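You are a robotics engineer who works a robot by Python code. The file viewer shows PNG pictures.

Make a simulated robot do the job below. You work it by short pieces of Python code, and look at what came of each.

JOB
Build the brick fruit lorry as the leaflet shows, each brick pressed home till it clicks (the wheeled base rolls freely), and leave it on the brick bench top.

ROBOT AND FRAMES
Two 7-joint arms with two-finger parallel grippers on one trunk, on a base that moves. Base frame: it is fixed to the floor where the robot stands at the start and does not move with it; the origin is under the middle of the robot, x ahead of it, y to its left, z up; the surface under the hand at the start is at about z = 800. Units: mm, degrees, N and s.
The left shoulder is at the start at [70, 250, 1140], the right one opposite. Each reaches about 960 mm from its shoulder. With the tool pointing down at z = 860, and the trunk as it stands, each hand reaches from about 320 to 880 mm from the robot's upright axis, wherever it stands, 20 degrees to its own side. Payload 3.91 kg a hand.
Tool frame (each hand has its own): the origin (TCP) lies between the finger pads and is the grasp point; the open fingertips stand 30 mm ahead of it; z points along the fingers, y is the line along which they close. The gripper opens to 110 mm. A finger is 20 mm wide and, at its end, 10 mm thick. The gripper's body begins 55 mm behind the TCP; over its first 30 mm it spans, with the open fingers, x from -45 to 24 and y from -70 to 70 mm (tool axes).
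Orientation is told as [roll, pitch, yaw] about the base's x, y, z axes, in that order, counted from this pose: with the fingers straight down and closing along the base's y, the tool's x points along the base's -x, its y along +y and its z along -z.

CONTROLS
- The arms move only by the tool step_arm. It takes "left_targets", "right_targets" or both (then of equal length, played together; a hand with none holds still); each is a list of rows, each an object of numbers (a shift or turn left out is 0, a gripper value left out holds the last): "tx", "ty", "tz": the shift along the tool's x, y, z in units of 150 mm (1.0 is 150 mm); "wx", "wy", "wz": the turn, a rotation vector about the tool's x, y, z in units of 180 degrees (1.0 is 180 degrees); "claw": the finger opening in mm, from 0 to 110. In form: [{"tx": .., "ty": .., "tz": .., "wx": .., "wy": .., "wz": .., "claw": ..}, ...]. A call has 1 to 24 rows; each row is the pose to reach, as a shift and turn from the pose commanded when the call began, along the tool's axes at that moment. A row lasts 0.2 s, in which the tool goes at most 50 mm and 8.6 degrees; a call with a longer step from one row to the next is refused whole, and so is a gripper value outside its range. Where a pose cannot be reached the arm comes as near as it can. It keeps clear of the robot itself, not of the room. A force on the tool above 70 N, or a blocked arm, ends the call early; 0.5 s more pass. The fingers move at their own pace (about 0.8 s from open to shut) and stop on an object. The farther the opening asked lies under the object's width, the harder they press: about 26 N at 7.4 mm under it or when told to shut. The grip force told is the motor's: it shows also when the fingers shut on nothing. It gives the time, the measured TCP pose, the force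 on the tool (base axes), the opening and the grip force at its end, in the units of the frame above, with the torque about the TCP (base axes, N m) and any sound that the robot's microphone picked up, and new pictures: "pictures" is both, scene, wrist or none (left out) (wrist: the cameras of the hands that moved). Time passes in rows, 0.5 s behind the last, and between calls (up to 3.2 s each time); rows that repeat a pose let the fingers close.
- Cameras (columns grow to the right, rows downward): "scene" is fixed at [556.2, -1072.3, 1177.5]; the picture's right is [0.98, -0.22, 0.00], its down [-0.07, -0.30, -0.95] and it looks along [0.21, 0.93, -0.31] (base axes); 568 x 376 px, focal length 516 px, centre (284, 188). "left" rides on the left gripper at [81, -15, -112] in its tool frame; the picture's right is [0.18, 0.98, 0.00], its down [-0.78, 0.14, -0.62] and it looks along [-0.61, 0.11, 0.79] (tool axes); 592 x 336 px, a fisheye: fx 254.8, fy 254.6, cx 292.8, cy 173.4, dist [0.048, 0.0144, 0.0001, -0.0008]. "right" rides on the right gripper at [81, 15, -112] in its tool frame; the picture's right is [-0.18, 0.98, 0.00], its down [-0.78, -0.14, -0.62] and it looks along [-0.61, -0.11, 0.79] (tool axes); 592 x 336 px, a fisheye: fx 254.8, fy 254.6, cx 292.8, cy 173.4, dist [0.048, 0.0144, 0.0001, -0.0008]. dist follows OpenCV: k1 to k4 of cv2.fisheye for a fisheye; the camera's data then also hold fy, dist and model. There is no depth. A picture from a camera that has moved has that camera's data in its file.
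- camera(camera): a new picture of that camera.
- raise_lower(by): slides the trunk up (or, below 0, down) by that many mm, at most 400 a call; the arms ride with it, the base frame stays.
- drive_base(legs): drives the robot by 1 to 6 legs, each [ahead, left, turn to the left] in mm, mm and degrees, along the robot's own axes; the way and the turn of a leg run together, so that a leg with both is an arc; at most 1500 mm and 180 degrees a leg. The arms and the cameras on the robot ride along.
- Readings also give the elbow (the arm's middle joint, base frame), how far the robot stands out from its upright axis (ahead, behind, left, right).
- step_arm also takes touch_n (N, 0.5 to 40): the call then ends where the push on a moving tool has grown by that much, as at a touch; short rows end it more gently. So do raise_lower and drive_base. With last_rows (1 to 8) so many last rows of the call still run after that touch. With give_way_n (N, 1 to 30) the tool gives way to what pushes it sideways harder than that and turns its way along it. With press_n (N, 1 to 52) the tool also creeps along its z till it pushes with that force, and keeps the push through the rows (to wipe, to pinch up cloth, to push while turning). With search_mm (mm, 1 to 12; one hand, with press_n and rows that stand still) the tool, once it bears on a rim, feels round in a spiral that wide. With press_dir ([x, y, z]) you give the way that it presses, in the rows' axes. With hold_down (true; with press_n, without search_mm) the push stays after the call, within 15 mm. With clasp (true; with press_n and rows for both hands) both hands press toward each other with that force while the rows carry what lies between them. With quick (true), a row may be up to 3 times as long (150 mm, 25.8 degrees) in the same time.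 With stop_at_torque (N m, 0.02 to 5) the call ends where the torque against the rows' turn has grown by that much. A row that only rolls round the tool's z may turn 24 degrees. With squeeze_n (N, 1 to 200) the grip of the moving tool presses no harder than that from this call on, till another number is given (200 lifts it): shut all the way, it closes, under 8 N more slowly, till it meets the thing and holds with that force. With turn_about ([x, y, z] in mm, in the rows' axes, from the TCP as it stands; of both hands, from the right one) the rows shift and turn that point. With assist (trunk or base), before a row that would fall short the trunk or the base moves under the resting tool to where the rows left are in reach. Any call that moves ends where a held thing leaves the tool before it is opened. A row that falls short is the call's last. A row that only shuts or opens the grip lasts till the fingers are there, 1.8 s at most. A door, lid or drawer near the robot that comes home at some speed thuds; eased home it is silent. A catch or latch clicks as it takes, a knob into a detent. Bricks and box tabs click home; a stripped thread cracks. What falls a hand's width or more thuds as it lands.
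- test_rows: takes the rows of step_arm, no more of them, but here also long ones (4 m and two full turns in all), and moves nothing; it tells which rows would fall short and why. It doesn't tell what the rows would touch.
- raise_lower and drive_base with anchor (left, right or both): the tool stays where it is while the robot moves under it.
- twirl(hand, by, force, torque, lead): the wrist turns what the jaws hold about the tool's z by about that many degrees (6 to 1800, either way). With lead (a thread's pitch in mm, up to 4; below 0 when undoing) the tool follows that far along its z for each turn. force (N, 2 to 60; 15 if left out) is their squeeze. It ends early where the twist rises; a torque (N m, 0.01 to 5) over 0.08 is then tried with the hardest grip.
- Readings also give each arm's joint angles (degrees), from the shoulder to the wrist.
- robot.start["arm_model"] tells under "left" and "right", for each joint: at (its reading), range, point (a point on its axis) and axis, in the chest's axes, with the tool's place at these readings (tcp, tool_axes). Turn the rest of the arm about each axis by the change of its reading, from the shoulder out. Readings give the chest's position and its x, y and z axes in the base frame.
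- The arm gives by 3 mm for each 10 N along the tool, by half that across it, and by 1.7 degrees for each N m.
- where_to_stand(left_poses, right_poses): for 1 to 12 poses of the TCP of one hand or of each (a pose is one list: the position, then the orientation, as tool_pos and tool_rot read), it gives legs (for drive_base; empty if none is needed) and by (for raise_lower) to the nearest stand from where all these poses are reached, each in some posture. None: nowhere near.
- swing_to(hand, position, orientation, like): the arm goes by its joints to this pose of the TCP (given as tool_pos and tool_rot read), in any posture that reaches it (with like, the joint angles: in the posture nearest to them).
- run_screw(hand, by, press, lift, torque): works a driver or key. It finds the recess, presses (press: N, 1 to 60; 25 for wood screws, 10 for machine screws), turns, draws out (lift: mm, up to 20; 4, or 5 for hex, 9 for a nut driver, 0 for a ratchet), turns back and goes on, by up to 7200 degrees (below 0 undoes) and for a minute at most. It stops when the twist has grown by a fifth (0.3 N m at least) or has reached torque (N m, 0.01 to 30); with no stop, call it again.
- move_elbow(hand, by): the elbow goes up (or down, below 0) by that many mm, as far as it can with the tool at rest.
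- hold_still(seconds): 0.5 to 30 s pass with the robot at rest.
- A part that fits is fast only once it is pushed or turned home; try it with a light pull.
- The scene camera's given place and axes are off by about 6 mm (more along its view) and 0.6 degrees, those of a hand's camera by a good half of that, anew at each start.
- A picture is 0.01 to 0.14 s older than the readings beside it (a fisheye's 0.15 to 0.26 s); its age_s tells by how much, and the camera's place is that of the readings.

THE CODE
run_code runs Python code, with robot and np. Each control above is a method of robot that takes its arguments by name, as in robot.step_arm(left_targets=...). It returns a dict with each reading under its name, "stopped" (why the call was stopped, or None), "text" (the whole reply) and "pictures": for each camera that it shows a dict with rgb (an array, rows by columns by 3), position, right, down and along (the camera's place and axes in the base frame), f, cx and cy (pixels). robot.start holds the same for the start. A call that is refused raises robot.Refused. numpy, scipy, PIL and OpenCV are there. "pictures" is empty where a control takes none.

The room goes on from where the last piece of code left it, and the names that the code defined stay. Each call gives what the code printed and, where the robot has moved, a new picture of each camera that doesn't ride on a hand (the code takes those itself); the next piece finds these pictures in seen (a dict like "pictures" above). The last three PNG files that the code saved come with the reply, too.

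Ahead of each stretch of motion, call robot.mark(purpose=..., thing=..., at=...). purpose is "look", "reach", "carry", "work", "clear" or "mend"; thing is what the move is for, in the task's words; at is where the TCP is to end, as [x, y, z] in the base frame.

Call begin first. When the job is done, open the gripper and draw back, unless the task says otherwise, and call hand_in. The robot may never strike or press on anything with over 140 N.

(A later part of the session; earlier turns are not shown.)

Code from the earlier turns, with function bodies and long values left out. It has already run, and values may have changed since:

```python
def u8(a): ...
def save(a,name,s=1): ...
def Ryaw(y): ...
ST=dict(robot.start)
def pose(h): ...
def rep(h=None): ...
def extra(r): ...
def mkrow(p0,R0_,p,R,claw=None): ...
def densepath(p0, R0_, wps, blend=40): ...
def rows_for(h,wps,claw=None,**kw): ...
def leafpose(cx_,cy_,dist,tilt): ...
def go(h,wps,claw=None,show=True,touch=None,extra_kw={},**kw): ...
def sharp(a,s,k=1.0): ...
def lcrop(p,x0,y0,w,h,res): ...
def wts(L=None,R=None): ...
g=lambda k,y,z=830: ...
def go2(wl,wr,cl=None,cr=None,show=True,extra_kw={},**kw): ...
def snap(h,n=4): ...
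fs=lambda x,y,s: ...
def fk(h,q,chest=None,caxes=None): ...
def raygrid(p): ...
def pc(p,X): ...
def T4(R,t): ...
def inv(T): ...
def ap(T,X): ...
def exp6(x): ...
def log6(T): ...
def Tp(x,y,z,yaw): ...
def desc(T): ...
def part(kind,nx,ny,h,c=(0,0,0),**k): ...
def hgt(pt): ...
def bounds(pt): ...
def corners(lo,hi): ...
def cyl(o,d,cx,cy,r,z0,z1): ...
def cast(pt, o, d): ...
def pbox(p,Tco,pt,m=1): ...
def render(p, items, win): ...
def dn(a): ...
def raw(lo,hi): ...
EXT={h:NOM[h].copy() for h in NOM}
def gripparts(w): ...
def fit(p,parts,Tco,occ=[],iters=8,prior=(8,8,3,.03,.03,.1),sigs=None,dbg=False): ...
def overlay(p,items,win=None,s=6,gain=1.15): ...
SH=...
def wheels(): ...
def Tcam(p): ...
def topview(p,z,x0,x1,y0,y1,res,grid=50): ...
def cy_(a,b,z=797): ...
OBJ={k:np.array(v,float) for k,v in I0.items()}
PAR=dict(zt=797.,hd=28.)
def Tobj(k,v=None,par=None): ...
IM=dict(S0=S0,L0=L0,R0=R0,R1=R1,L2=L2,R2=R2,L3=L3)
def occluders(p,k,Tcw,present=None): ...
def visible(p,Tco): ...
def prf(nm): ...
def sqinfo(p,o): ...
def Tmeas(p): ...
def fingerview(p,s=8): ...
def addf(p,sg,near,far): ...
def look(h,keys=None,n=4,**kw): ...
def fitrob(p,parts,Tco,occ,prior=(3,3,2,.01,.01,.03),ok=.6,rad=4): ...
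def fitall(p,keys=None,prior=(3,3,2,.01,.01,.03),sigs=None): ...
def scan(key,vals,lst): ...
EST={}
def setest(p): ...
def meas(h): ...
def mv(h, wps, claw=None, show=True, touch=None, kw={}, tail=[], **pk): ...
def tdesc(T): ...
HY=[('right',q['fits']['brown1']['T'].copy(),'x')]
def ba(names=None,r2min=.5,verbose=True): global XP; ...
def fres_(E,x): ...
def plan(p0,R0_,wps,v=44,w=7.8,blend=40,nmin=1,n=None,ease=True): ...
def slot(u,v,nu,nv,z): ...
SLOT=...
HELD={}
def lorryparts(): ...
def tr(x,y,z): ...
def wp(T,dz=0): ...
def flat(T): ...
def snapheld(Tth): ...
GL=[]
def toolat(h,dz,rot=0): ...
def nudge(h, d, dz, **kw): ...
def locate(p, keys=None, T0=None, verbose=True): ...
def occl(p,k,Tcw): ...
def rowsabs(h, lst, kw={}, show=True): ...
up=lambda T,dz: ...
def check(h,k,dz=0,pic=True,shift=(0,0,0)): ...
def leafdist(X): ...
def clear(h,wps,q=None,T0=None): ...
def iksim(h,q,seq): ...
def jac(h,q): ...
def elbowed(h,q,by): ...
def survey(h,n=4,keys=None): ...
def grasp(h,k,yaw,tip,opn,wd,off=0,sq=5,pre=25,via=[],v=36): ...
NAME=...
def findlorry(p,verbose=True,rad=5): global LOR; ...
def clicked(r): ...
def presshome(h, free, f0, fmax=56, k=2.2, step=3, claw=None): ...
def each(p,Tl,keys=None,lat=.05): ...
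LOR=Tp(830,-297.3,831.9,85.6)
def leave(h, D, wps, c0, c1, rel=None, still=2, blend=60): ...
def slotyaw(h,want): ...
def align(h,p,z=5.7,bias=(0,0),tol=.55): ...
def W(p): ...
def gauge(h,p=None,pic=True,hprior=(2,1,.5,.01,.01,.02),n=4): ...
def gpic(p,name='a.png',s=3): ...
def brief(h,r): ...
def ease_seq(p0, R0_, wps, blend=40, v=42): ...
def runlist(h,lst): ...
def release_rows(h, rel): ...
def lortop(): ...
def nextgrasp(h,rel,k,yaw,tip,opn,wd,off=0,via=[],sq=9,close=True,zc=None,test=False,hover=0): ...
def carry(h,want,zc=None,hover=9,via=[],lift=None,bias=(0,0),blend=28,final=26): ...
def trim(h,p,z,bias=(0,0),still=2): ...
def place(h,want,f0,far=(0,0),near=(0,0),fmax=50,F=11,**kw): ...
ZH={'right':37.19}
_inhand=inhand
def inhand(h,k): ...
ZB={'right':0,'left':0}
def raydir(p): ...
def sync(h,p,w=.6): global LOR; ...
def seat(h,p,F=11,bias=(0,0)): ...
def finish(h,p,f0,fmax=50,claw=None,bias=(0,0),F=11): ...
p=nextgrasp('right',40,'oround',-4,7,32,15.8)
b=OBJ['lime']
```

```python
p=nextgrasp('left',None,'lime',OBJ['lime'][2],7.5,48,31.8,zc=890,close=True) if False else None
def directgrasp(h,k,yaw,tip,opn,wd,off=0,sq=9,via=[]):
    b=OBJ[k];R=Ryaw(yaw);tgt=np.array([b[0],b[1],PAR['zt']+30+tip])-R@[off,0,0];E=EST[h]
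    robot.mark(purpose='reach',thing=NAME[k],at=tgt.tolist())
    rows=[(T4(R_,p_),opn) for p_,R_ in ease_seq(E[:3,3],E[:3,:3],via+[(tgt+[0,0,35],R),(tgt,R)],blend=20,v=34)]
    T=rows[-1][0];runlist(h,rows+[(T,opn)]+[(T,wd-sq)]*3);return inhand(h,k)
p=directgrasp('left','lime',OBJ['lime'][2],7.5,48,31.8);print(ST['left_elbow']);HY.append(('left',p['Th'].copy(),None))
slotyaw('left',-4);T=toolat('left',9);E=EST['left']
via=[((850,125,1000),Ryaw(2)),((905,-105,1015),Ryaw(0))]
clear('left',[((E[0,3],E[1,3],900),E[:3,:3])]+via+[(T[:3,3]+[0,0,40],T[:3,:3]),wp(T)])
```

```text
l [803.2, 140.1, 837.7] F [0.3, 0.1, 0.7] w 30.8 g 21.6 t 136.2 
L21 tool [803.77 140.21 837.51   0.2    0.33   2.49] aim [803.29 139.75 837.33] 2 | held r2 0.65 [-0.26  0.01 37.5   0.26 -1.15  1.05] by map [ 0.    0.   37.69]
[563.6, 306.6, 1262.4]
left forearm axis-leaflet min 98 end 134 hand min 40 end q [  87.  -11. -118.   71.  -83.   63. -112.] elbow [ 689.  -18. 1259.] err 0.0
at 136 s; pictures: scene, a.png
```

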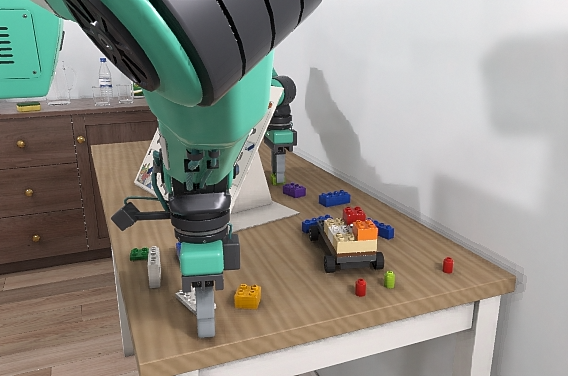

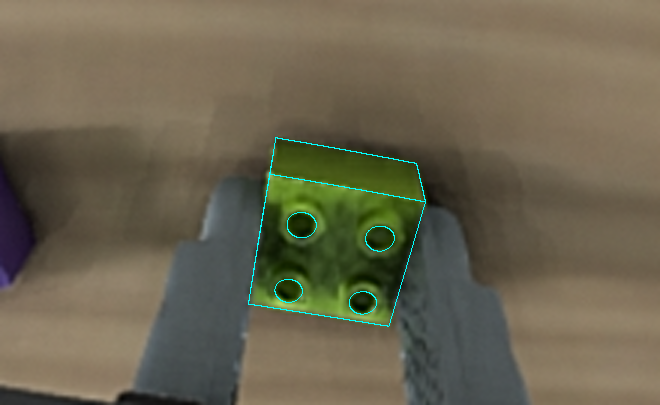

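```python
_gauge=gauge
def gauge(h,p=None,pic=True,hprior=None,n=4):
    pt=SH[HELD[h][0]][0]
    if hprior is None: hprior=(2,.3,.3,.006,.006,.004) if max(pt['nx'],pt['ny'])<=2 else (2,1,.5,.01,.01,.01)
    if max(pt['nx'],pt['ny'])<=2 and abs(HELD[h][1][0,0])<.5: hprior=(hprior[1],hprior[0])+tuple(hprior[2:])
    return _gauge(h,p,pic,hprior,n)
ok,p=place('left',-4,14,far=(0,3.5),near=(0,.3),fmax=32,F=8,via=via,lift=900,blend=45)
```

```text
l [807.5, -327.6, 902.6] F [-0.4, 0.3, 0.3] w 30.8 g 21.3 t 141.8 
lime: r2 0.61/0.72 held [-0.18  0.09 37.59] | off [-2.26  4.61  6.52 -0.28 -0.27 -0.36]
   lorry [ 830.65 -294.72  831.77   85.74] n 6 z by map 6.59 => off [-2.26  4.64  6.57 -0.36]
l [810.8, -325.9, 901.6] F [0.6, -0.4, -0.9] w 30.8 g 21.9 t 142.7 
lime: r2 0.63/0.73 held [-0.07  0.11 37.45] | off [-0.35  0.82  5.39 -0.24 -0.24  0.16]
   lorry [ 830.65 -294.73  831.72   85.71] n 6 z by map 5.2 => off [-0.34  0.76  5.28  0.16]
l [812.1, -326.2, 898.6] F [2.3, -0.2, 7.0] w 30.8 g 21.4 t 144.2 
lime: r2 0.61/0.73 held [-0.09  0.11 37.46] | off [ 0.07 -0.45  2.56 -0.35 -0.3   0.37]
l [812.3, -324.9, 895.5] F [-0.1, 0.3, 12.0] w 30.8 g 21.1 t 145.1 
  >> heard: click
lime: r2 0.60/0.72 held [-0.22  0.09 37.6 ] | off [ 0.05 -0.52 -0.52 -0.28 -0.22  0.3 ]
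CLICK
at 145 s; pictures: scene, b.png
```

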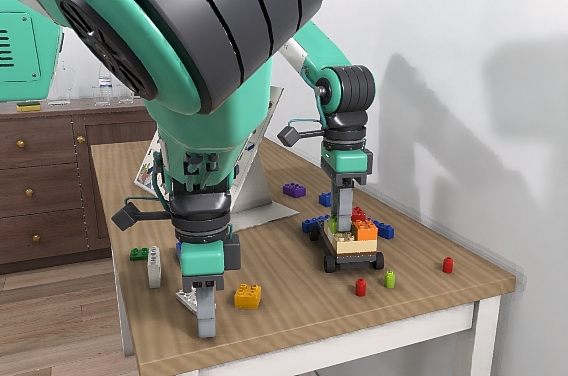

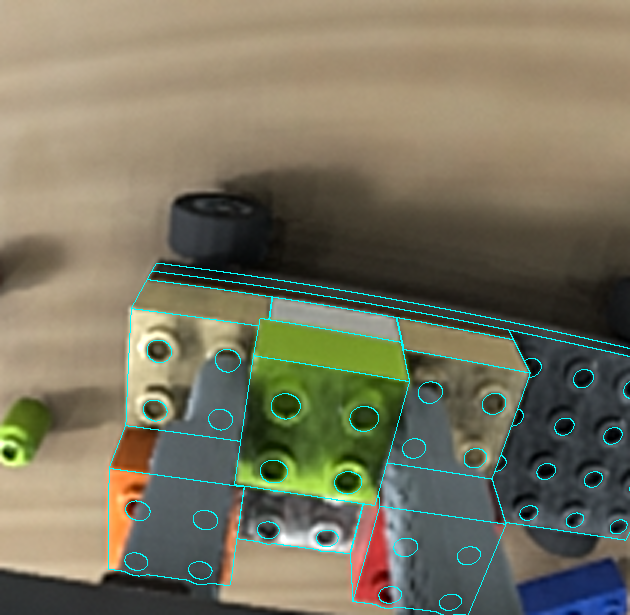

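```python
via=[((890,-200,985),Ryaw(55))]
nextgrasp('left',40,'blue24',OBJ['blue24'][2],7,80,63.8,test=True,via=via)
```

```text
left forearm axis-leaflet min 105 end 105 hand min 59 end q [  87.   13. -129.   69.  -77.   52.  -32.] elbow [ 666.  151. 1249.] err 0.0
at 145 s; pictures: none, as the robot has not moved
```

```python
pl_=nextgrasp('left',40,'blue24',OBJ['blue24'][2],7,80,63.8,via=via);HY.append(('left',pl_['Th'].copy(),'y'))
o=findlorry(pl_)
EST['right']=IM['R20']['Tw']@inv(EXT['right']);EST['right']=flat(EST['right'])
p=carry('right',-4,hover=11,far=None) if False else carry('right',-4,hover=11,bias=(-1.5,0))
```

```text
l [816.3, -317.6, 935.2] F [-0.3, -0.3, -0.2] w 39.7 g 0.0 t 146.8 
l [896.2, -38.3, 838.4] F [0.6, -1.0, 1.0] w 62.5 g 26.0 t 152.1 
L22 tool [897.16 -37.37 838.11  -0.01  -0.18 104.75] aim [895.61 -36.93 836.83] 1 | held r2 0.73 [-1.28  0.09 38.38  0.24 -0.11  0.04] by map [ 0.    0.   38.28]
lorry not seen
r [801.2, -364.7, 905.5] F [0.6, 0.0, 0.8] w 14.6 g 19.4 t 155.6 
oround: r2 0.75/0.73 held [-0.43  0.04 36.75] | off [ 0.11 -1.09 10.17 -0.11 -0.37  0.  ]
   lorry [ 830.37 -294.8   831.36   85.57] n 3 z by map 10.19 => off [ 0.11 -1.08 10.18  0.  ]
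at 156 s; pictures: scene, a.png, b.png
```

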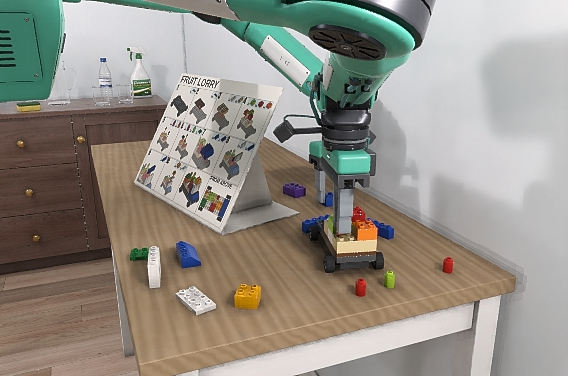

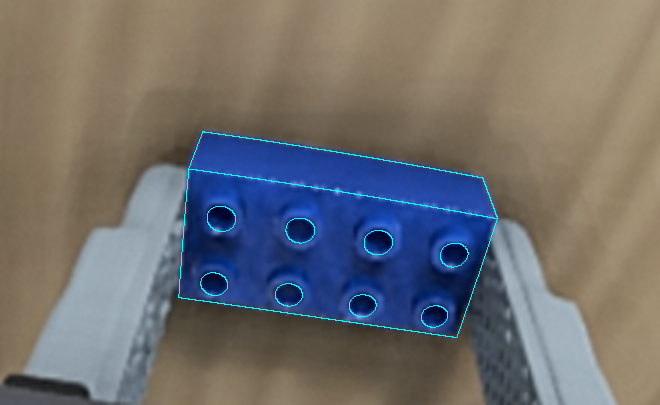

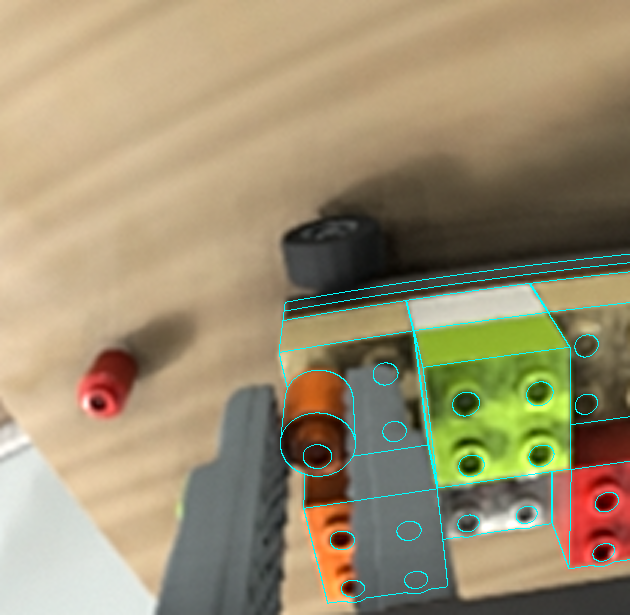

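```python
p=align('right',p,z=6)
if np.abs(p['d'][:2]).max()<.9: ok,p=finish('right',p,8,fmax=16,F=5);gpic(p)
```

```text
r [799.8, -363.7, 901.2] F [-0.5, -0.2, 0.1] w 14.6 g 18.9 t 156.5 
oround: r2 0.77/0.73 held [-0.34  0.1  36.77] | off [ 0.03  0.82  6.44 -0.25 -0.25  0.  ]
   lorry [ 830.46 -294.62  831.01   85.56] n 3 z by map 6.08 => off [0.01 0.69 6.22 0.  ]
r [800.9, -364.3, 898.0] F [-1.4, -0.1, 3.5] w 14.6 g 19.2 t 158.0 
oround: r2 0.78/0.75 held [-0.33  0.1  36.77] | off [ 0.04 -0.27  2.93 -0.22 -0.25  0.  ]
r [801.1, -365.1, 894.0] F [0.0, 0.2, 7.1] w 14.6 g 19.4 t 158.8 
  >> heard: click
oround: r2 0.68/0.75 held [-0.15  0.07 36.73] | off [-0.01 -0.15 -0.08 -0.03 -0.31  0.  ]
CLICK
at 159 s; pictures: scene, a.png
```

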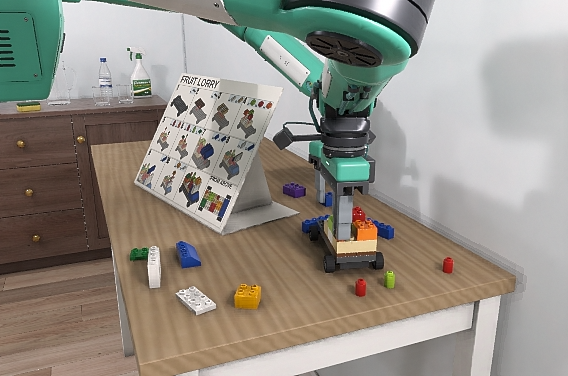

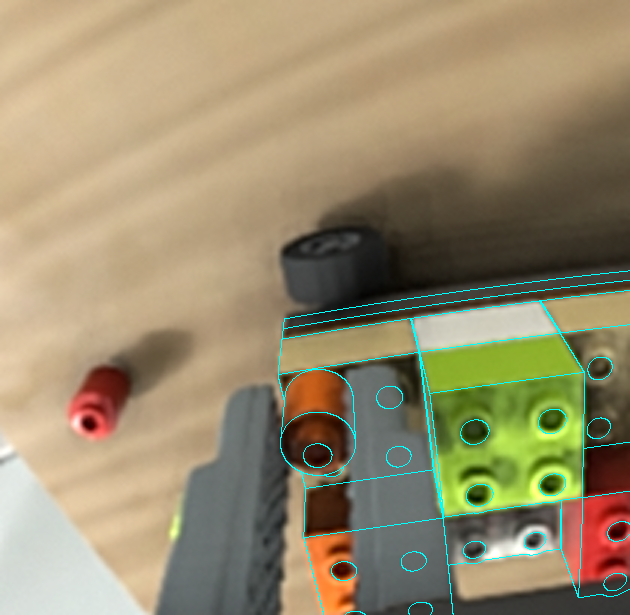

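```python
p=nextgrasp('right',21,'rround1',-4,7,30,15.8)
o=findlorry(p)
ok,p=place('right',-4,7.5,far=(1.5,0),fmax=16,F=5,hover=11);gpic(p)
```

```text
r [800.5, -364.7, 914.4] F [0.2, 0.7, -0.2] w 20.6 g 0.0 t 160.8 
r [808.8, -435.5, 836.0] F [-0.3, -0.4, 0.4] w 14.3 g 18.6 t 163.5 
R23 tool [ 808.1  -435.35  836.04    0.13   -0.1    -3.95] aim [ 808.94 -435.46  836.84] 1 | held r2 0.71 [ 0.71 -0.11 36.35 -0.04 -0.2  -0.03] by map [ 0.    0.   36.21]
lorry r2 0.82 [ 830.33 -294.42  831.72    0.18    0.19   85.59]
r [808.5, -284.9, 905.6] F [-1.1, -0.5, -0.9] w 14.3 g 18.9 t 166.4 
rround1: r2 0.57/0.81 held [-0.7   0.03 36.34] | off [ 1.66 -2.77 10.83 -0.16 -0.16  0.  ]
   lorry [ 830.08 -295.39  831.88   85.53] n 5 z by map 11.1 => off [ 1.68 -2.66 10.99  0.  ]
r [806.9, -283.9, 899.9] F [0.0, 1.2, 0.6] w 14.3 g 19.3 t 167.3 
rround1: r2 0.73/0.80 held [-0.39 -0.12 36.3 ] | off [ 0.65 -0.16  6.53 -0.06 -0.01  0.  ]
   lorry [ 830.04 -295.32  831.73   85.6 ] n 5 z by map 6.64 => off [ 0.66 -0.12  6.6   0.  ]
r [805.9, -283.6, 898.8] F [-0.4, 0.8, 6.2] w 14.3 g 19.3 t 168.8 
rround1: r2 0.55/0.81 held [ 1.74 -0.12 36.37] | off [-0.17  2.76  4.31 -0.33 -0.18  0.  ]
NOT SEATED [-0.17  2.8   4.38 -0.33 -0.18  0.  ]
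at 169 s; pictures: scene, b.png, a.png
```

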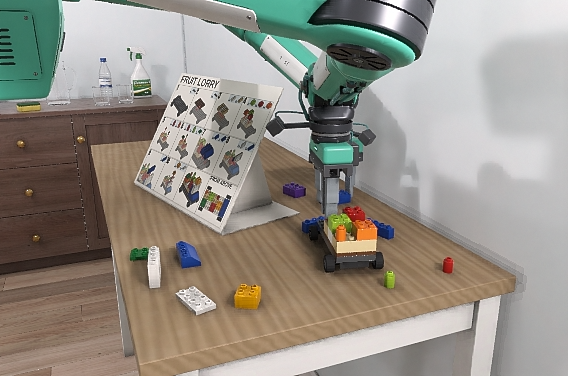

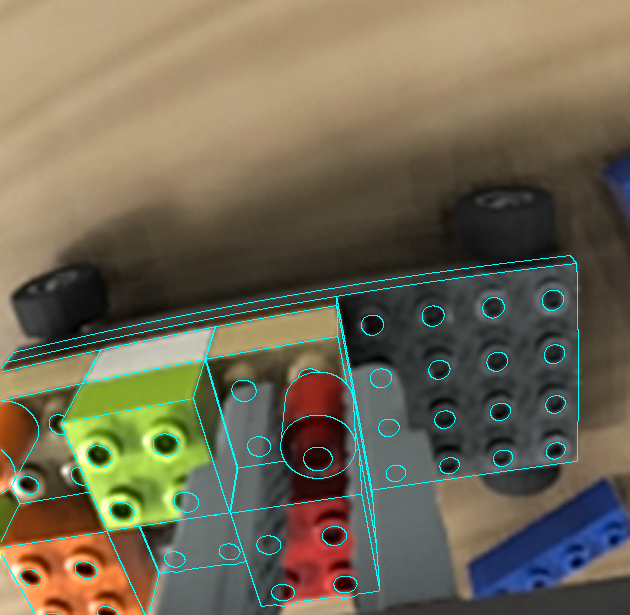

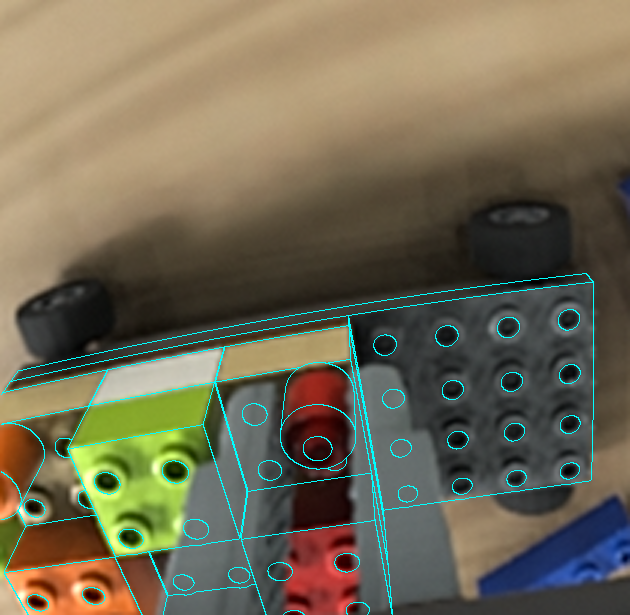

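```python
def zoom(p,T,k,s=12,r=22,gain=1.5):
    c=pc(p,ap(T,[0,0,12])).astype(int);win=(c[0]-r,c[1]-r-4,c[0]+r,c[1]+r+4);q=dict(p);q['rgb']=255*(np.asarray(p['rgb'])/255)**.7
    return overlay(q,[(T,SH[k][0])],win=win,s=s,gain=1.1)
Th=IM['R23']['Th'];p2=snap('right',12)
save(np.hstack([zoom(IM['R23'],Th,'rround1'),zoom(GL[-2],Th,'rround1'),zoom(p2,Th,'rround1')]),'a.png')
print(desc(inv(p['Tl']@tr(*SLOT['rround1']))@Th))
```

```text
[ -0.16   1.73   4.33   0.16  -0.41 -89.49]
at 169 s; pictures: a.png
```

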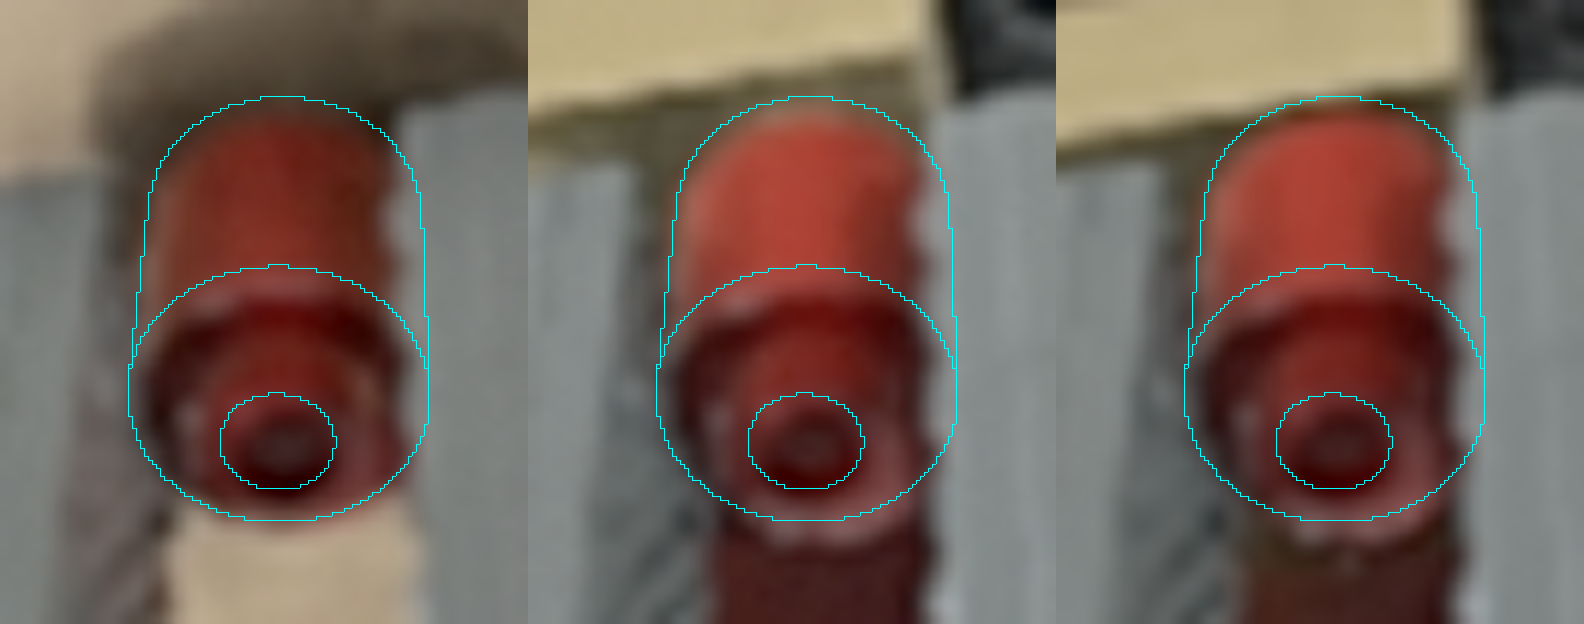

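```python
HFIX={}
def gauge(h,p=None,pic=True,hprior=None,n=4):
    pt=SH[HELD[h][0]][0]
    if HFIX.get(h)==HELD[h][0]: hprior=(.01,.01,.01,1e-4,1e-4,1e-4)
    if hprior is None: hprior=(2,.3,.3,.006,.006,.004) if max(pt['nx'],pt['ny'])<=2 else (2,1,.5,.01,.01,.01)
    if max(pt['nx'],pt['ny'])<=2 and abs(HELD[h][1][0,0])<.5: hprior=(hprior[1],hprior[0])+tuple(hprior[2:])
    p=_gauge(h,p,pic,hprior,n)
    if HFIX.get(h)==HELD[h][0]: p['r2']=(1,p['r2'][1])
    return p
HFIX['right']='rround1';HELD['right'][1][0,3]=0.0;HELD['right'][1][2,3]=36.25
robot.mark(purpose='mend',thing=NAME['rround1'],at=toolat('right',0)[:3,3].tolist())
E=up(EST['right'],2.9);EST_=EST['right'].copy()
T=up(nudge('right',[-.15,1.0,0,0,0,0],0),4.2)
rowsabs('right',[(up(E,.8),None),(T,None),(T,None),(T,None)])
p=gauge('right',pic=False);sync('right',p)
```

```text
r [807.6, -285.3, 899.0] F [0.4, 0.3, 0.4] w 14.3 g 18.7 t 169.7 
rround1: r2 0.75/0.80 held [-0.   -0.   36.25] | off [ 0.06 -0.07  5.34 -0.32 -0.12  0.  ]
   lorry [ 830.13 -295.56  831.64   85.53] n 5 z by map 5.35 => off [ 0.06 -0.07  5.34  0.  ]
at 170 s; pictures: scene
```

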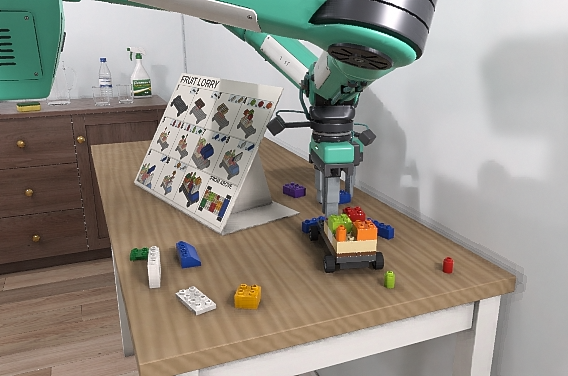

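```python
ok,p=finish('right',p,7.5,fmax=16,F=5)
```

```text
r [805.5, -283.4, 896.7] F [0.5, 0.5, 3.9] w 14.3 g 19.1 t 171.2 
rround1: r2 0.59/0.81 held [-0.   -0.   36.25] | off [ 0.12  0.3   3.12 -0.23 -0.08  0.  ]
r [806.6, -284.7, 893.8] F [0.4, -0.1, 7.3] w 14.3 g 18.8 t 172.0 
  >> heard: click
rround1: r2 0.59/0.82 held [-0.    0.   36.25] | off [ 0.09  0.32  0.21 -0.18 -0.22  0.  ]
CLICK
at 172 s; pictures: scene
```

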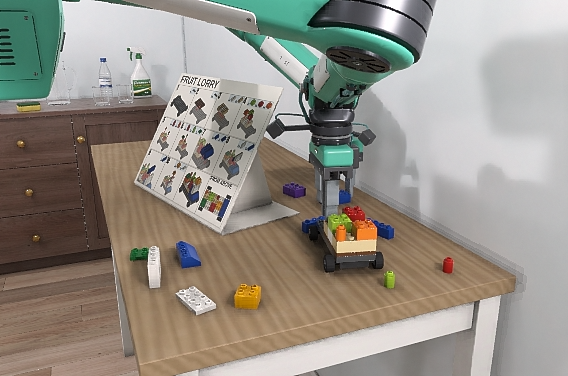

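```python
p=nextgrasp('right',21,'rround2',-4,7,30,15.8)
o=findlorry(p)
save(np.hstack([zoom(p,p['Th'],'rround2'),zoom(IM['R23'],inv(EXT['right'])@T4(np.diag([1.,-1,-1]),[-.2,0,36.25]),'rround1')]),'a.png')
```

```text
r [820.5, -293.8, 934.1] F [0.5, 0.8, 0.3] w 20.8 g 0.0 t 174.4 
r [970.1, -397.6, 837.3] F [-0.2, 0.0, -0.9] w 14.7 g 18.9 t 177.5 
R24 tool [ 970.67 -397.36  837.25    0.17    0.19   -3.74] aim [ 971.1  -398.3   836.83] 1 | held r2 0.68 [ 0.18  0.3  37.67  0.05 -0.02  0.03] by map [ 0.    0.   37.42]
lorry not seen
at 178 s; pictures: scene, a.png
```

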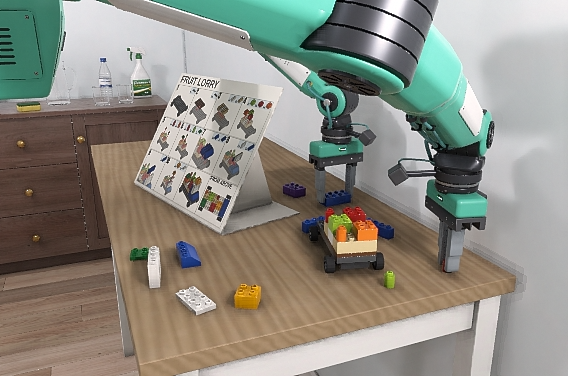

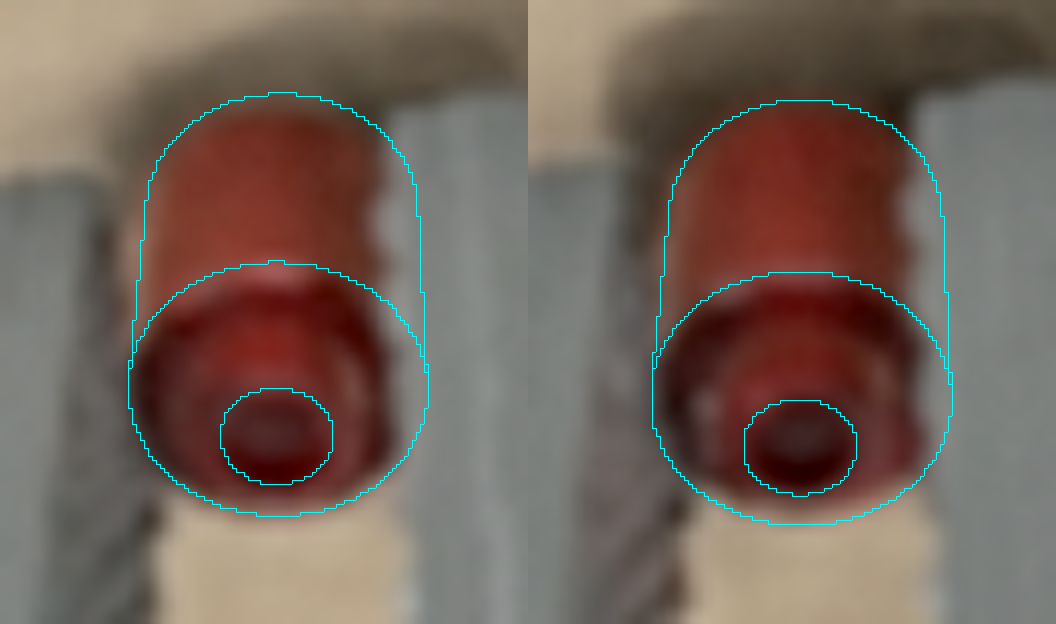

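```python
HFIX['right']='rround2';HELD['right'][1][0,3]=-.35;HELD['right'][1][2,3]=37.42
ok,p=place('right',-4,7.5,fmax=16,F=5,hover=10);gpic(p)
```

```text
r [853.9, -306.2, 922.2] F [-0.4, 0.3, -0.3] w 14.7 g 19.4 t 180.6 
rround2: r2 0.72/0.78 held [-0.35  0.   37.42] | off [ 0.42 -0.59  9.24  0.15 -0.11  0.  ]
   lorry [ 829.85 -296.37  831.49   85.7 ] n 3 z by map 8.99 => off [ 0.4  -0.68  9.09  0.  ]
r [854.0, -305.3, 921.0] F [-0.2, -0.7, -0.1] w 14.7 g 19.0 t 181.5 
rround2: r2 0.71/0.77 held [-0.35  0.   37.42] | off [ 0.56  0.03  6.96  0.15 -0.11  0.  ]
   lorry [ 829.75 -296.44  831.69   85.78] n 3 z by map 6.93 => off [0.56 0.02 6.94 0.  ]
r [851.9, -305.2, 916.8] F [-0.2, -0.8, 3.9] w 14.7 g 18.7 t 183.0 
rround2: r2 0.70/0.77 held [-0.35  0.   37.42] | off [ 0.02 -0.23  2.78  0.1  -0.2   0.  ]
r [854.1, -305.6, 914.2] F [-0.1, 0.3, 6.8] w 14.7 g 19.4 t 183.7 
  >> heard: click
rround2: r2 0.67/0.76 held [-0.35  0.   37.42] | off [ 0.04 -0.24 -0.12  0.08 -0.24  0.  ]
CLICK
at 184 s; pictures: scene, b.png, a.png
```

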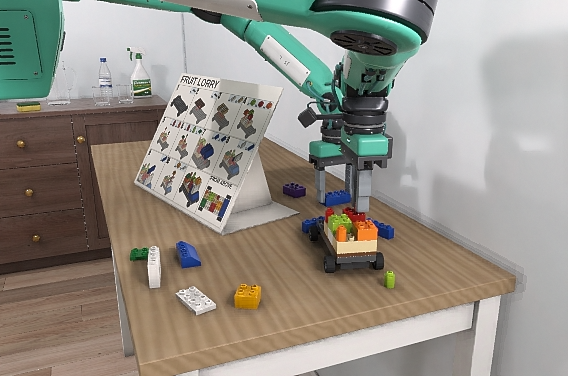

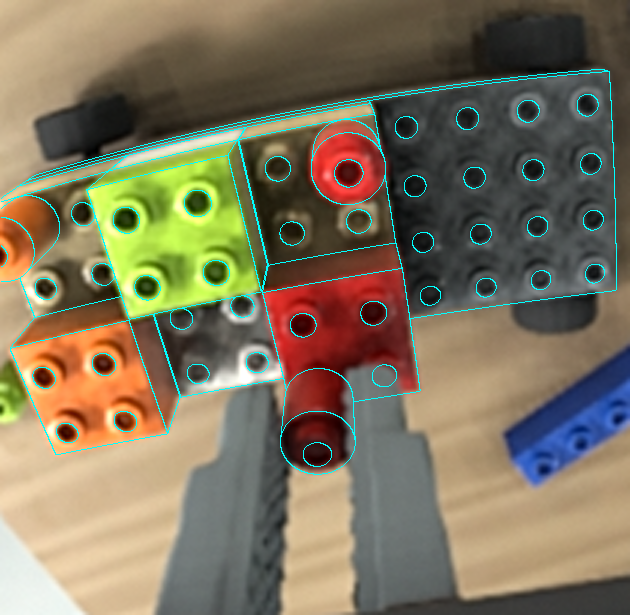

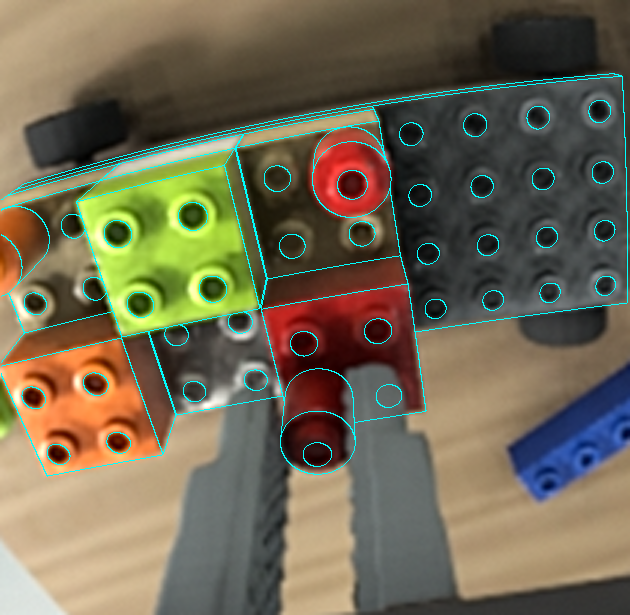

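```python
p=nextgrasp('right',23,'lround',-4,7.5,28,15.8)
o=findlorry(p)
save(np.hstack([zoom(p,p['Th'],'lround'),zoom(IM['R24'],inv(EXT['right'])@T4(np.diag([1.,-1,-1]),[-.2,0,37.42]),'rround1')]),'a.png')
```

```text
r [852.7, -306.5, 936.0] F [0.0, 1.0, -0.4] w 22.7 g 0.1 t 185.3 
r [861.1, -421.7, 836.9] F [0.4, 0.4, 0.0] w 14.8 g 19.3 t 188.3 
R25 tool [ 861.45 -422.35  836.57    0.09    0.24   -3.76] aim [ 860.01 -421.87  837.33] 1 | held r2 0.61 [ 0.39  0.35 36.99  0.17  0.03  0.12] by map [ 0.    0.   36.74]
lorry r2 0.79 [ 830.19 -296.74  831.88   -0.07    0.01   85.84]
at 188 s; pictures: scene, a.png
```

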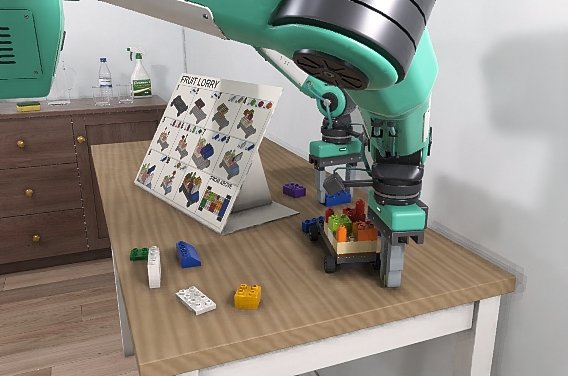

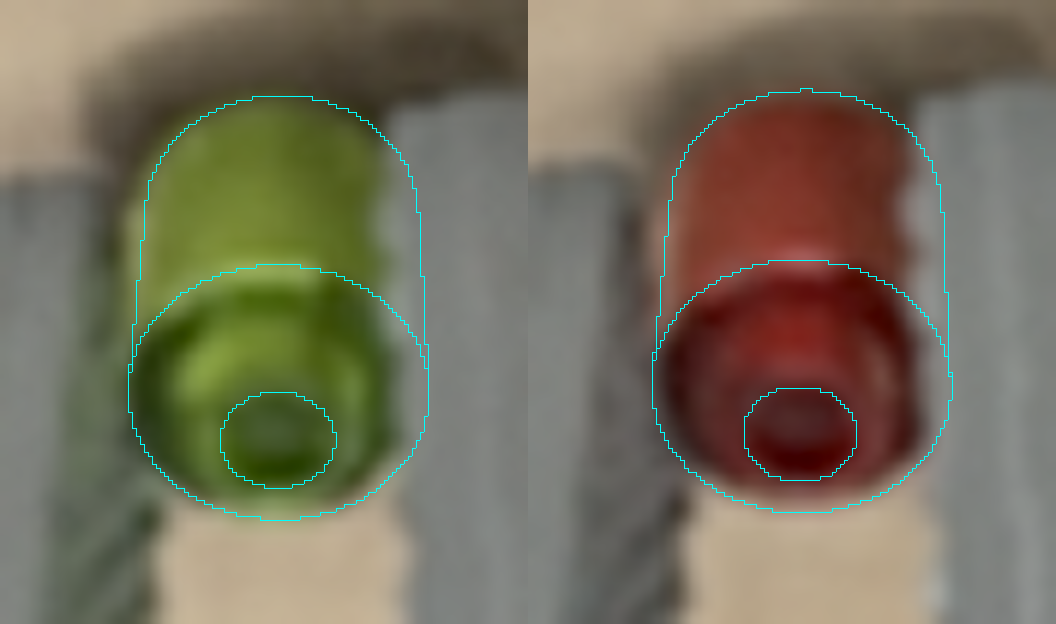

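```python
HFIX['right']='lround';HELD['right'][1][0,3]=.3;HELD['right'][1][2,3]=36.74
ok,p=place('right',-4,7.5,fmax=16,F=5,hover=10)
```

```text
r [803.6, -333.9, 923.4] F [0.3, 0.1, 0.1] w 14.8 g 18.7 t 191.0 
lround: r2 0.66/0.76 held [ 0.3   0.   36.74] | off [-0.14  0.85 10.04 -0.46  0.06  0.  ]
   lorry [ 829.49 -296.9   831.39   85.77] n 3 z by map 9.9 => off [-0.15  0.8   9.96  0.  ]
r [803.8, -334.9, 920.4] F [0.2, 0.1, -0.3] w 14.8 g 19.1 t 191.9 
lround: r2 0.61/0.75 held [ 0.3   0.   36.74] | off [ 0.27  0.46  6.68 -0.54  0.05  0.  ]
   lorry [ 829.49 -296.95  831.3    85.81] n 3 z by map 6.45 => off [0.25 0.37 6.54 0.  ]
r [803.2, -333.1, 917.5] F [1.0, 0.3, 3.0] w 14.8 g 19.1 t 193.4 
lround: r2 0.53/0.77 held [ 0.3   0.   36.74] | off [ 0.11  0.43  2.73 -0.53 -0.06  0.  ]
r [804.4, -334.4, 913.2] F [-0.1, 0.0, 4.9] w 14.8 g 18.7 t 194.1 
  >> heard: click
lround: r2 0.55/0.78 held [ 0.3   0.   36.74] | off [ 0.15  0.33  0.21 -0.48 -0.04  0.  ]
CLICK
at 194 s; pictures: scene, b.png
```

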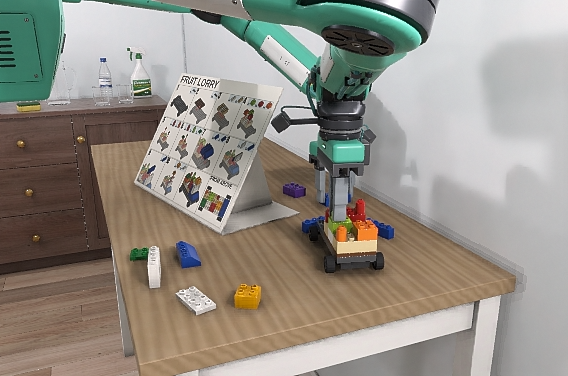

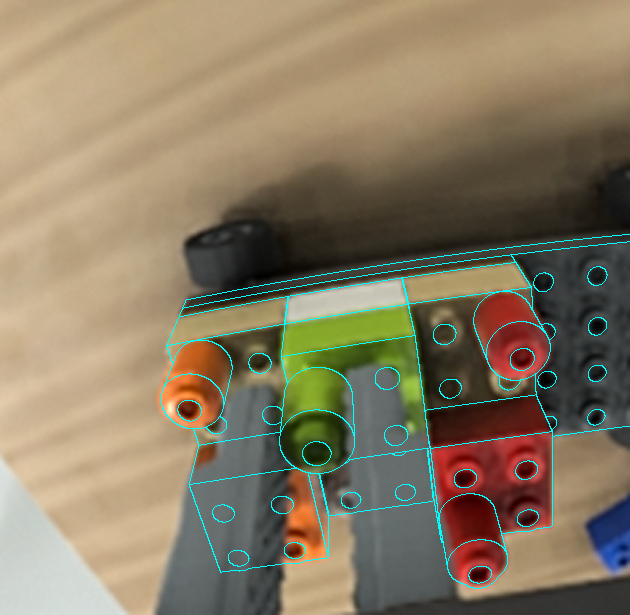

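```python
def testpath(h,wps):
    E=EST[h];seq=plan(E[:3,3],E[:3,:3],wps,v=60,w=12)
    r=robot.test_rows(**{h+'_targets':[mkrow(E[:3,3],E[:3,:3],p_,R) for p_,R in seq]});print(len(seq),r['text'][:400])
b=OBJ['green'];E=EST['right']
for y in(b[2],b[2]-90):
    wps=[((E[0,3],E[1,3],950),E[:3,:3]),((b[0],b[1],930),Ryaw(y)),((b[0],b[1],832),Ryaw(y))]
    testpath('right',wps);clear('right',wps)
```

```text
11 every row is in reach
right forearm axis-leaflet min 221 end 244 hand min 78 end q [  60.   15. -117.  127. -134.   83.  -48.] elbow [ 716. -511. 1079.] err 0.0
12 every row is in reach
right forearm axis-leaflet min 221 end 246 hand min 86 end q [  51.   19. -109.  127. -138.   91.   35.] elbow [ 679. -542. 1034.] err 0.0
at 194 s; pictures: scene
```

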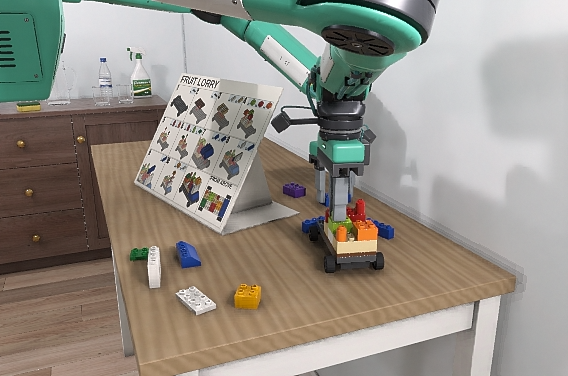

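```python
p=nextgrasp('right',23,'green',OBJ['green'][2],1.9,46,31.8,sq=6)
```

```text
r [788.2, -329.5, 953.8] F [0.3, -0.1, 0.6] w 22.4 g 0.1 t 196.1 
r [484.8, -226.5, 831.5] F [1.2, -0.2, 0.2] w 31.2 g 15.4 t 200.4 
R26 tool [ 483.62 -227.29  832.17   -0.02    0.34   -0.83] aim [ 485.08 -227.08  831.73] 1 | held r2 0.7 [-1.86  0.04 32.61 -0.18  0.21  0.37] by map [ 0.    0.   32.34]
at 200 s; pictures: scene, a.png
```

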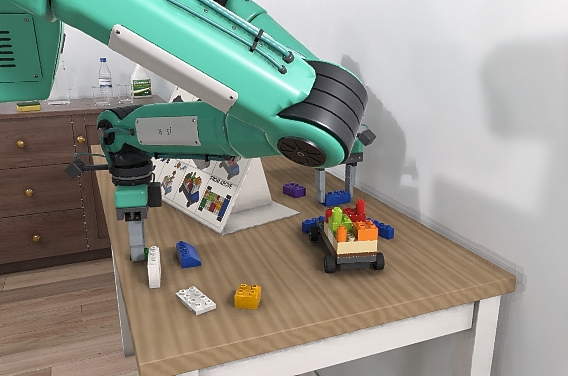

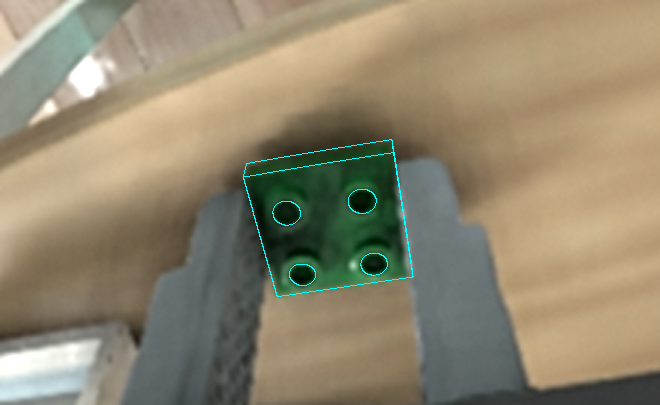

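```python
p=carry('right',-4,hover=10)
p=align('right',p,z=6)
if np.abs(p['d'][:2]).max()<.9 and min(p['r2'])>.55: ok,p=finish('right',p,13,fmax=26,F=7,claw=23)
```

```text
r [497.6, -231.6, 942.8] F [0.0, 0.1, -0.6] w 31.2 g 15.8 t 201.6 
  >> right hand out of reach, approached as far as the arm can: row 4 (row 4: the arm would meet the robot's body; short by 5.0 mm and 0.0 degrees)
Traceback (most recent call last):
  File "code85", line 1, in <module>
    p=carry('right',-4,hover=10)
  File "code64", line 7, in carry
    runlist(h,lst);p=gauge(h,pic=False);gpic(p,'b.png');sync(h,p);return p
                     ~~~~~^^^^^^^^^^^^^
  File "code77", line 7, in gauge
    p=_gauge(h,p,pic,hprior,n)
  File "code59", line 10, in gauge
    ol=fit(p,lp,ol['T'],[(Th,SH[k][0])]+[(ol['T'],q) for q in wheels()]+oth,prior=(3,3,2,.004,.004,.03),sigs=[0,0]);Tl=ol['T']
                ~~^^^^^
TypeError: 'NoneType' object is not subscriptable
at 202 s; pictures: scene
```

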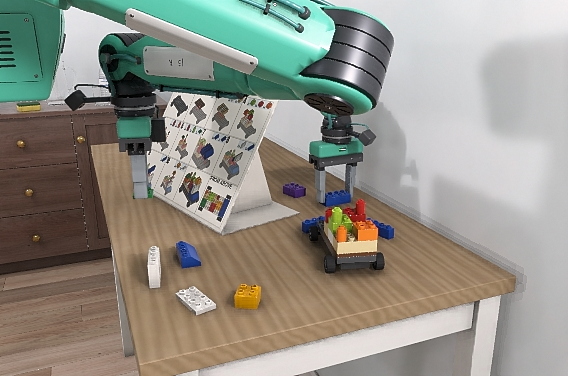

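```python
_rowsabs=rowsabs
def rowsabs(h,lst,kw={},show=True):
    r=_rowsabs(h,lst,kw,show)
    if 'out of reach' in r['text']:
        EST[h]=meas(h)
        if not show: brief(h,r)
        raise RuntimeError('short')
    return r
EST['right']=flat(meas('right'));h='right';T=toolat(h,10);E=EST[h];zc=T[2,3]+30
robot.mark(purpose='carry',thing=NAME['green'],at=toolat(h,0)[:3,3].tolist())
lst=[(T4(R,p_),None) for p_,R in ease_seq(E[:3,3],E[:3,:3],[((T[0,3],T[1,3],zc+3),T[:3,:3]),wp(T)],blend=28,v=40)];lst+=[lst[-1]]*3
runlist(h,lst);p=gauge(h,pic=False);gpic(p,'b.png');sync(h,p)
p=align('right',p,z=6)
if np.abs(p['d'][:2]).max()<.9 and min(p['r2'])>.55: ok,p=finish('right',p,13,fmax=26,F=7,claw=23)
```

```text
r [839.0, -365.3, 917.9] F [-0.5, 0.4, -0.3] w 31.2 g 15.5 t 205.3 
green: r2 0.70/0.73 held [-2.18  0.06 32.92] | off [-2.58  0.08  9.23  0.1  -0.03 -0.35]
   lorry [ 829.73 -296.87  831.67   85.9 ] n 2 z by map 9.88 => off [-2.53  0.33  9.62 -0.35]
r [838.6, -361.4, 915.1] F [0.2, -0.4, 0.1] w 31.2 g 15.2 t 206.2 
green: r2 0.63/0.74 held [-2.12  0.07 32.86] | off [-0.18  0.85  4.76  0.24 -0.18  0.15]
   lorry [ 829.72 -297.14  831.77   85.92] n 2 z by map 5.4 => off [-0.13  1.09  5.14  0.15]
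r [839.4, -361.9, 914.9] F [0.5, 0.0, 0.1] w 31.2 g 15.7 t 207.1 
green: r2 0.69/0.75 held [-2.12  0.05 32.91] | off [ 0.25 -1.03  5.61  0.3  -0.1   0.15]
   lorry [ 829.57 -297.2   831.93   85.92] n 2 z by map 6.36 => off [ 0.31 -0.75  6.06  0.15]
r [840.2, -361.7, 914.4] F [0.5, -0.4, -0.2] w 31.2 g 14.9 t 208.0 
green: r2 0.67/0.73 held [-2.2   0.07 32.96] | off [ 0.03  0.03  5.13  0.29 -0.15  0.13]
   lorry [ 829.83 -296.99  831.63   85.94] n 2 z by map 5.67 => off [0.08 0.23 5.45 0.13]
r [838.6, -360.4, 911.5] F [-1.0, 0.0, 8.1] w 31.2 g 15.5 t 209.5 
green: r2 0.64/0.74 held [-2.06  0.07 32.81] | off [ 0.03  0.32  3.24  0.26 -0.26 -0.15]
r [840.5, -360.3, 910.4] F [-1.9, 0.0, 13.7] w 31.1 g 25.4 t 210.3 
  >> heard: click
green: r2 0.73/0.74 held [-2.2   0.06 32.88] | off [ 0.03  0.19  0.15  0.21 -0.35  0.05]
CLICK
at 210 s; pictures: scene, b.png
```

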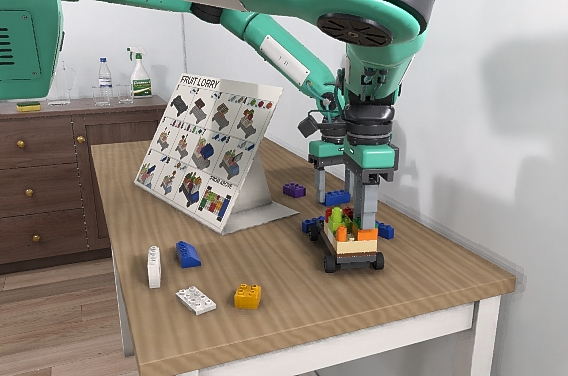

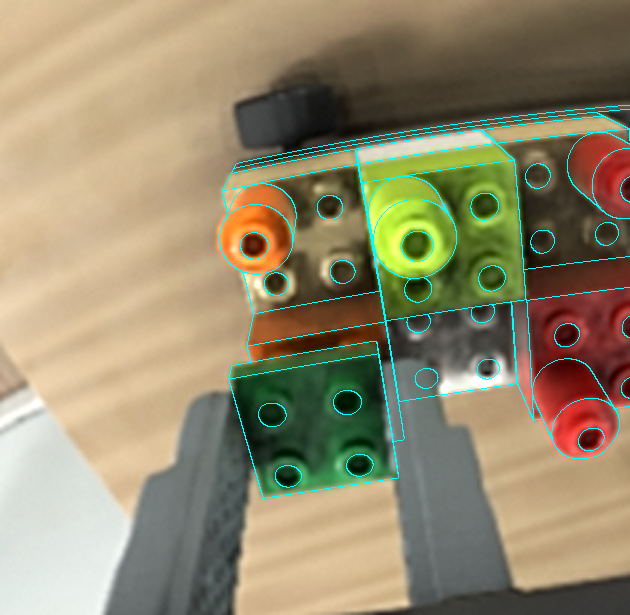

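```python
def trim(h,p,z,bias=(0,0),still=3):
    d=p['d'].copy();d[0]-=bias[0];d[1]-=bias[1];d[:2]*=.88
    T=nudge(h,d,0);T2=up(T,z-d[2])
    return rowsabs(h,[(up(T,min(0,(z-d[2])*.3)),None),(T2,None)]+[(T2,None)]*still)
b=OBJ['slope'];E=EST['right'];y=b[2]-180
via=[((700,-320,950),Ryaw(-95))]
wps=[((E[0,3],E[1,3],955),E[:3,:3])]+via+[((b[0],b[1],930),Ryaw(y)),((b[0],b[1],837),Ryaw(y))]
testpath('right',wps);clear('right',wps)
```

```text
19 every row is in reach
right forearm axis-leaflet min 206 end 206 hand min 68 end q [  50.   30.  -99.  125. -135.   88.  101.] elbow [ 667. -615. 1053.] err 0.0
at 210 s; pictures: scene
```

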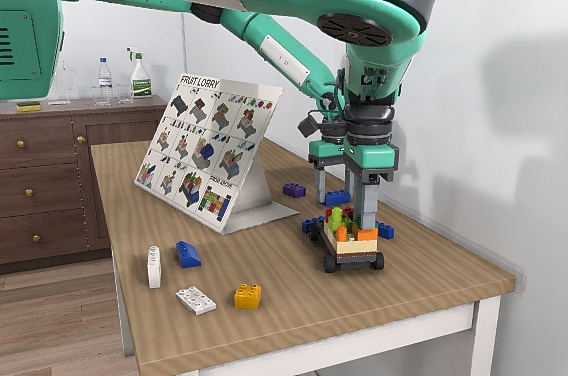

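```python
pr=nextgrasp('right',39,'slope',OBJ['slope'][2]-180,6.8,78,63.8,off=2.5,via=via)
o=findlorry(pr)
EST['left']=flat(IM['L22']['Tw']@inv(EXT['left']));slotyaw('left',86);T=toolat('left',11);E=EST['left']
vial=[((890,-170,960),Ryaw(95))]
clear('left',[((E[0,3],E[1,3],930),E[:3,:3])]+vial+[((T[0,3],T[1,3],950),T[:3,:3]),wp(T)]);print(tdesc(T))
```

```text
r [832.7, -361.4, 949.4] F [0.9, 0.1, 0.3] w 39.0 g 0.0 t 212.4 
r [563.2, -257.4, 836.8] F [0.3, -0.7, -0.5] w 62.5 g 25.6 t 219.6 
R27 tool [ 564.3  -258.11  837.51   -0.08   -0.22 -173.08] aim [ 563.97 -259.16  836.64] 3 | held r2 0.72 [   0.68   -0.13   39.4     0.31    0.45 -179.93] by map [ 2.5   0.   37.66]
lorry not seen
left forearm axis-leaflet min 98 end 98 hand min 50 end q [  88.   -6. -122.   72.  -81.   59.  -27.] elbow [ 692.   20. 1260.] err 0.0
[ 832.01 -266.34  881.15    0.      0.     85.94]
at 220 s; pictures: scene, a.png
```

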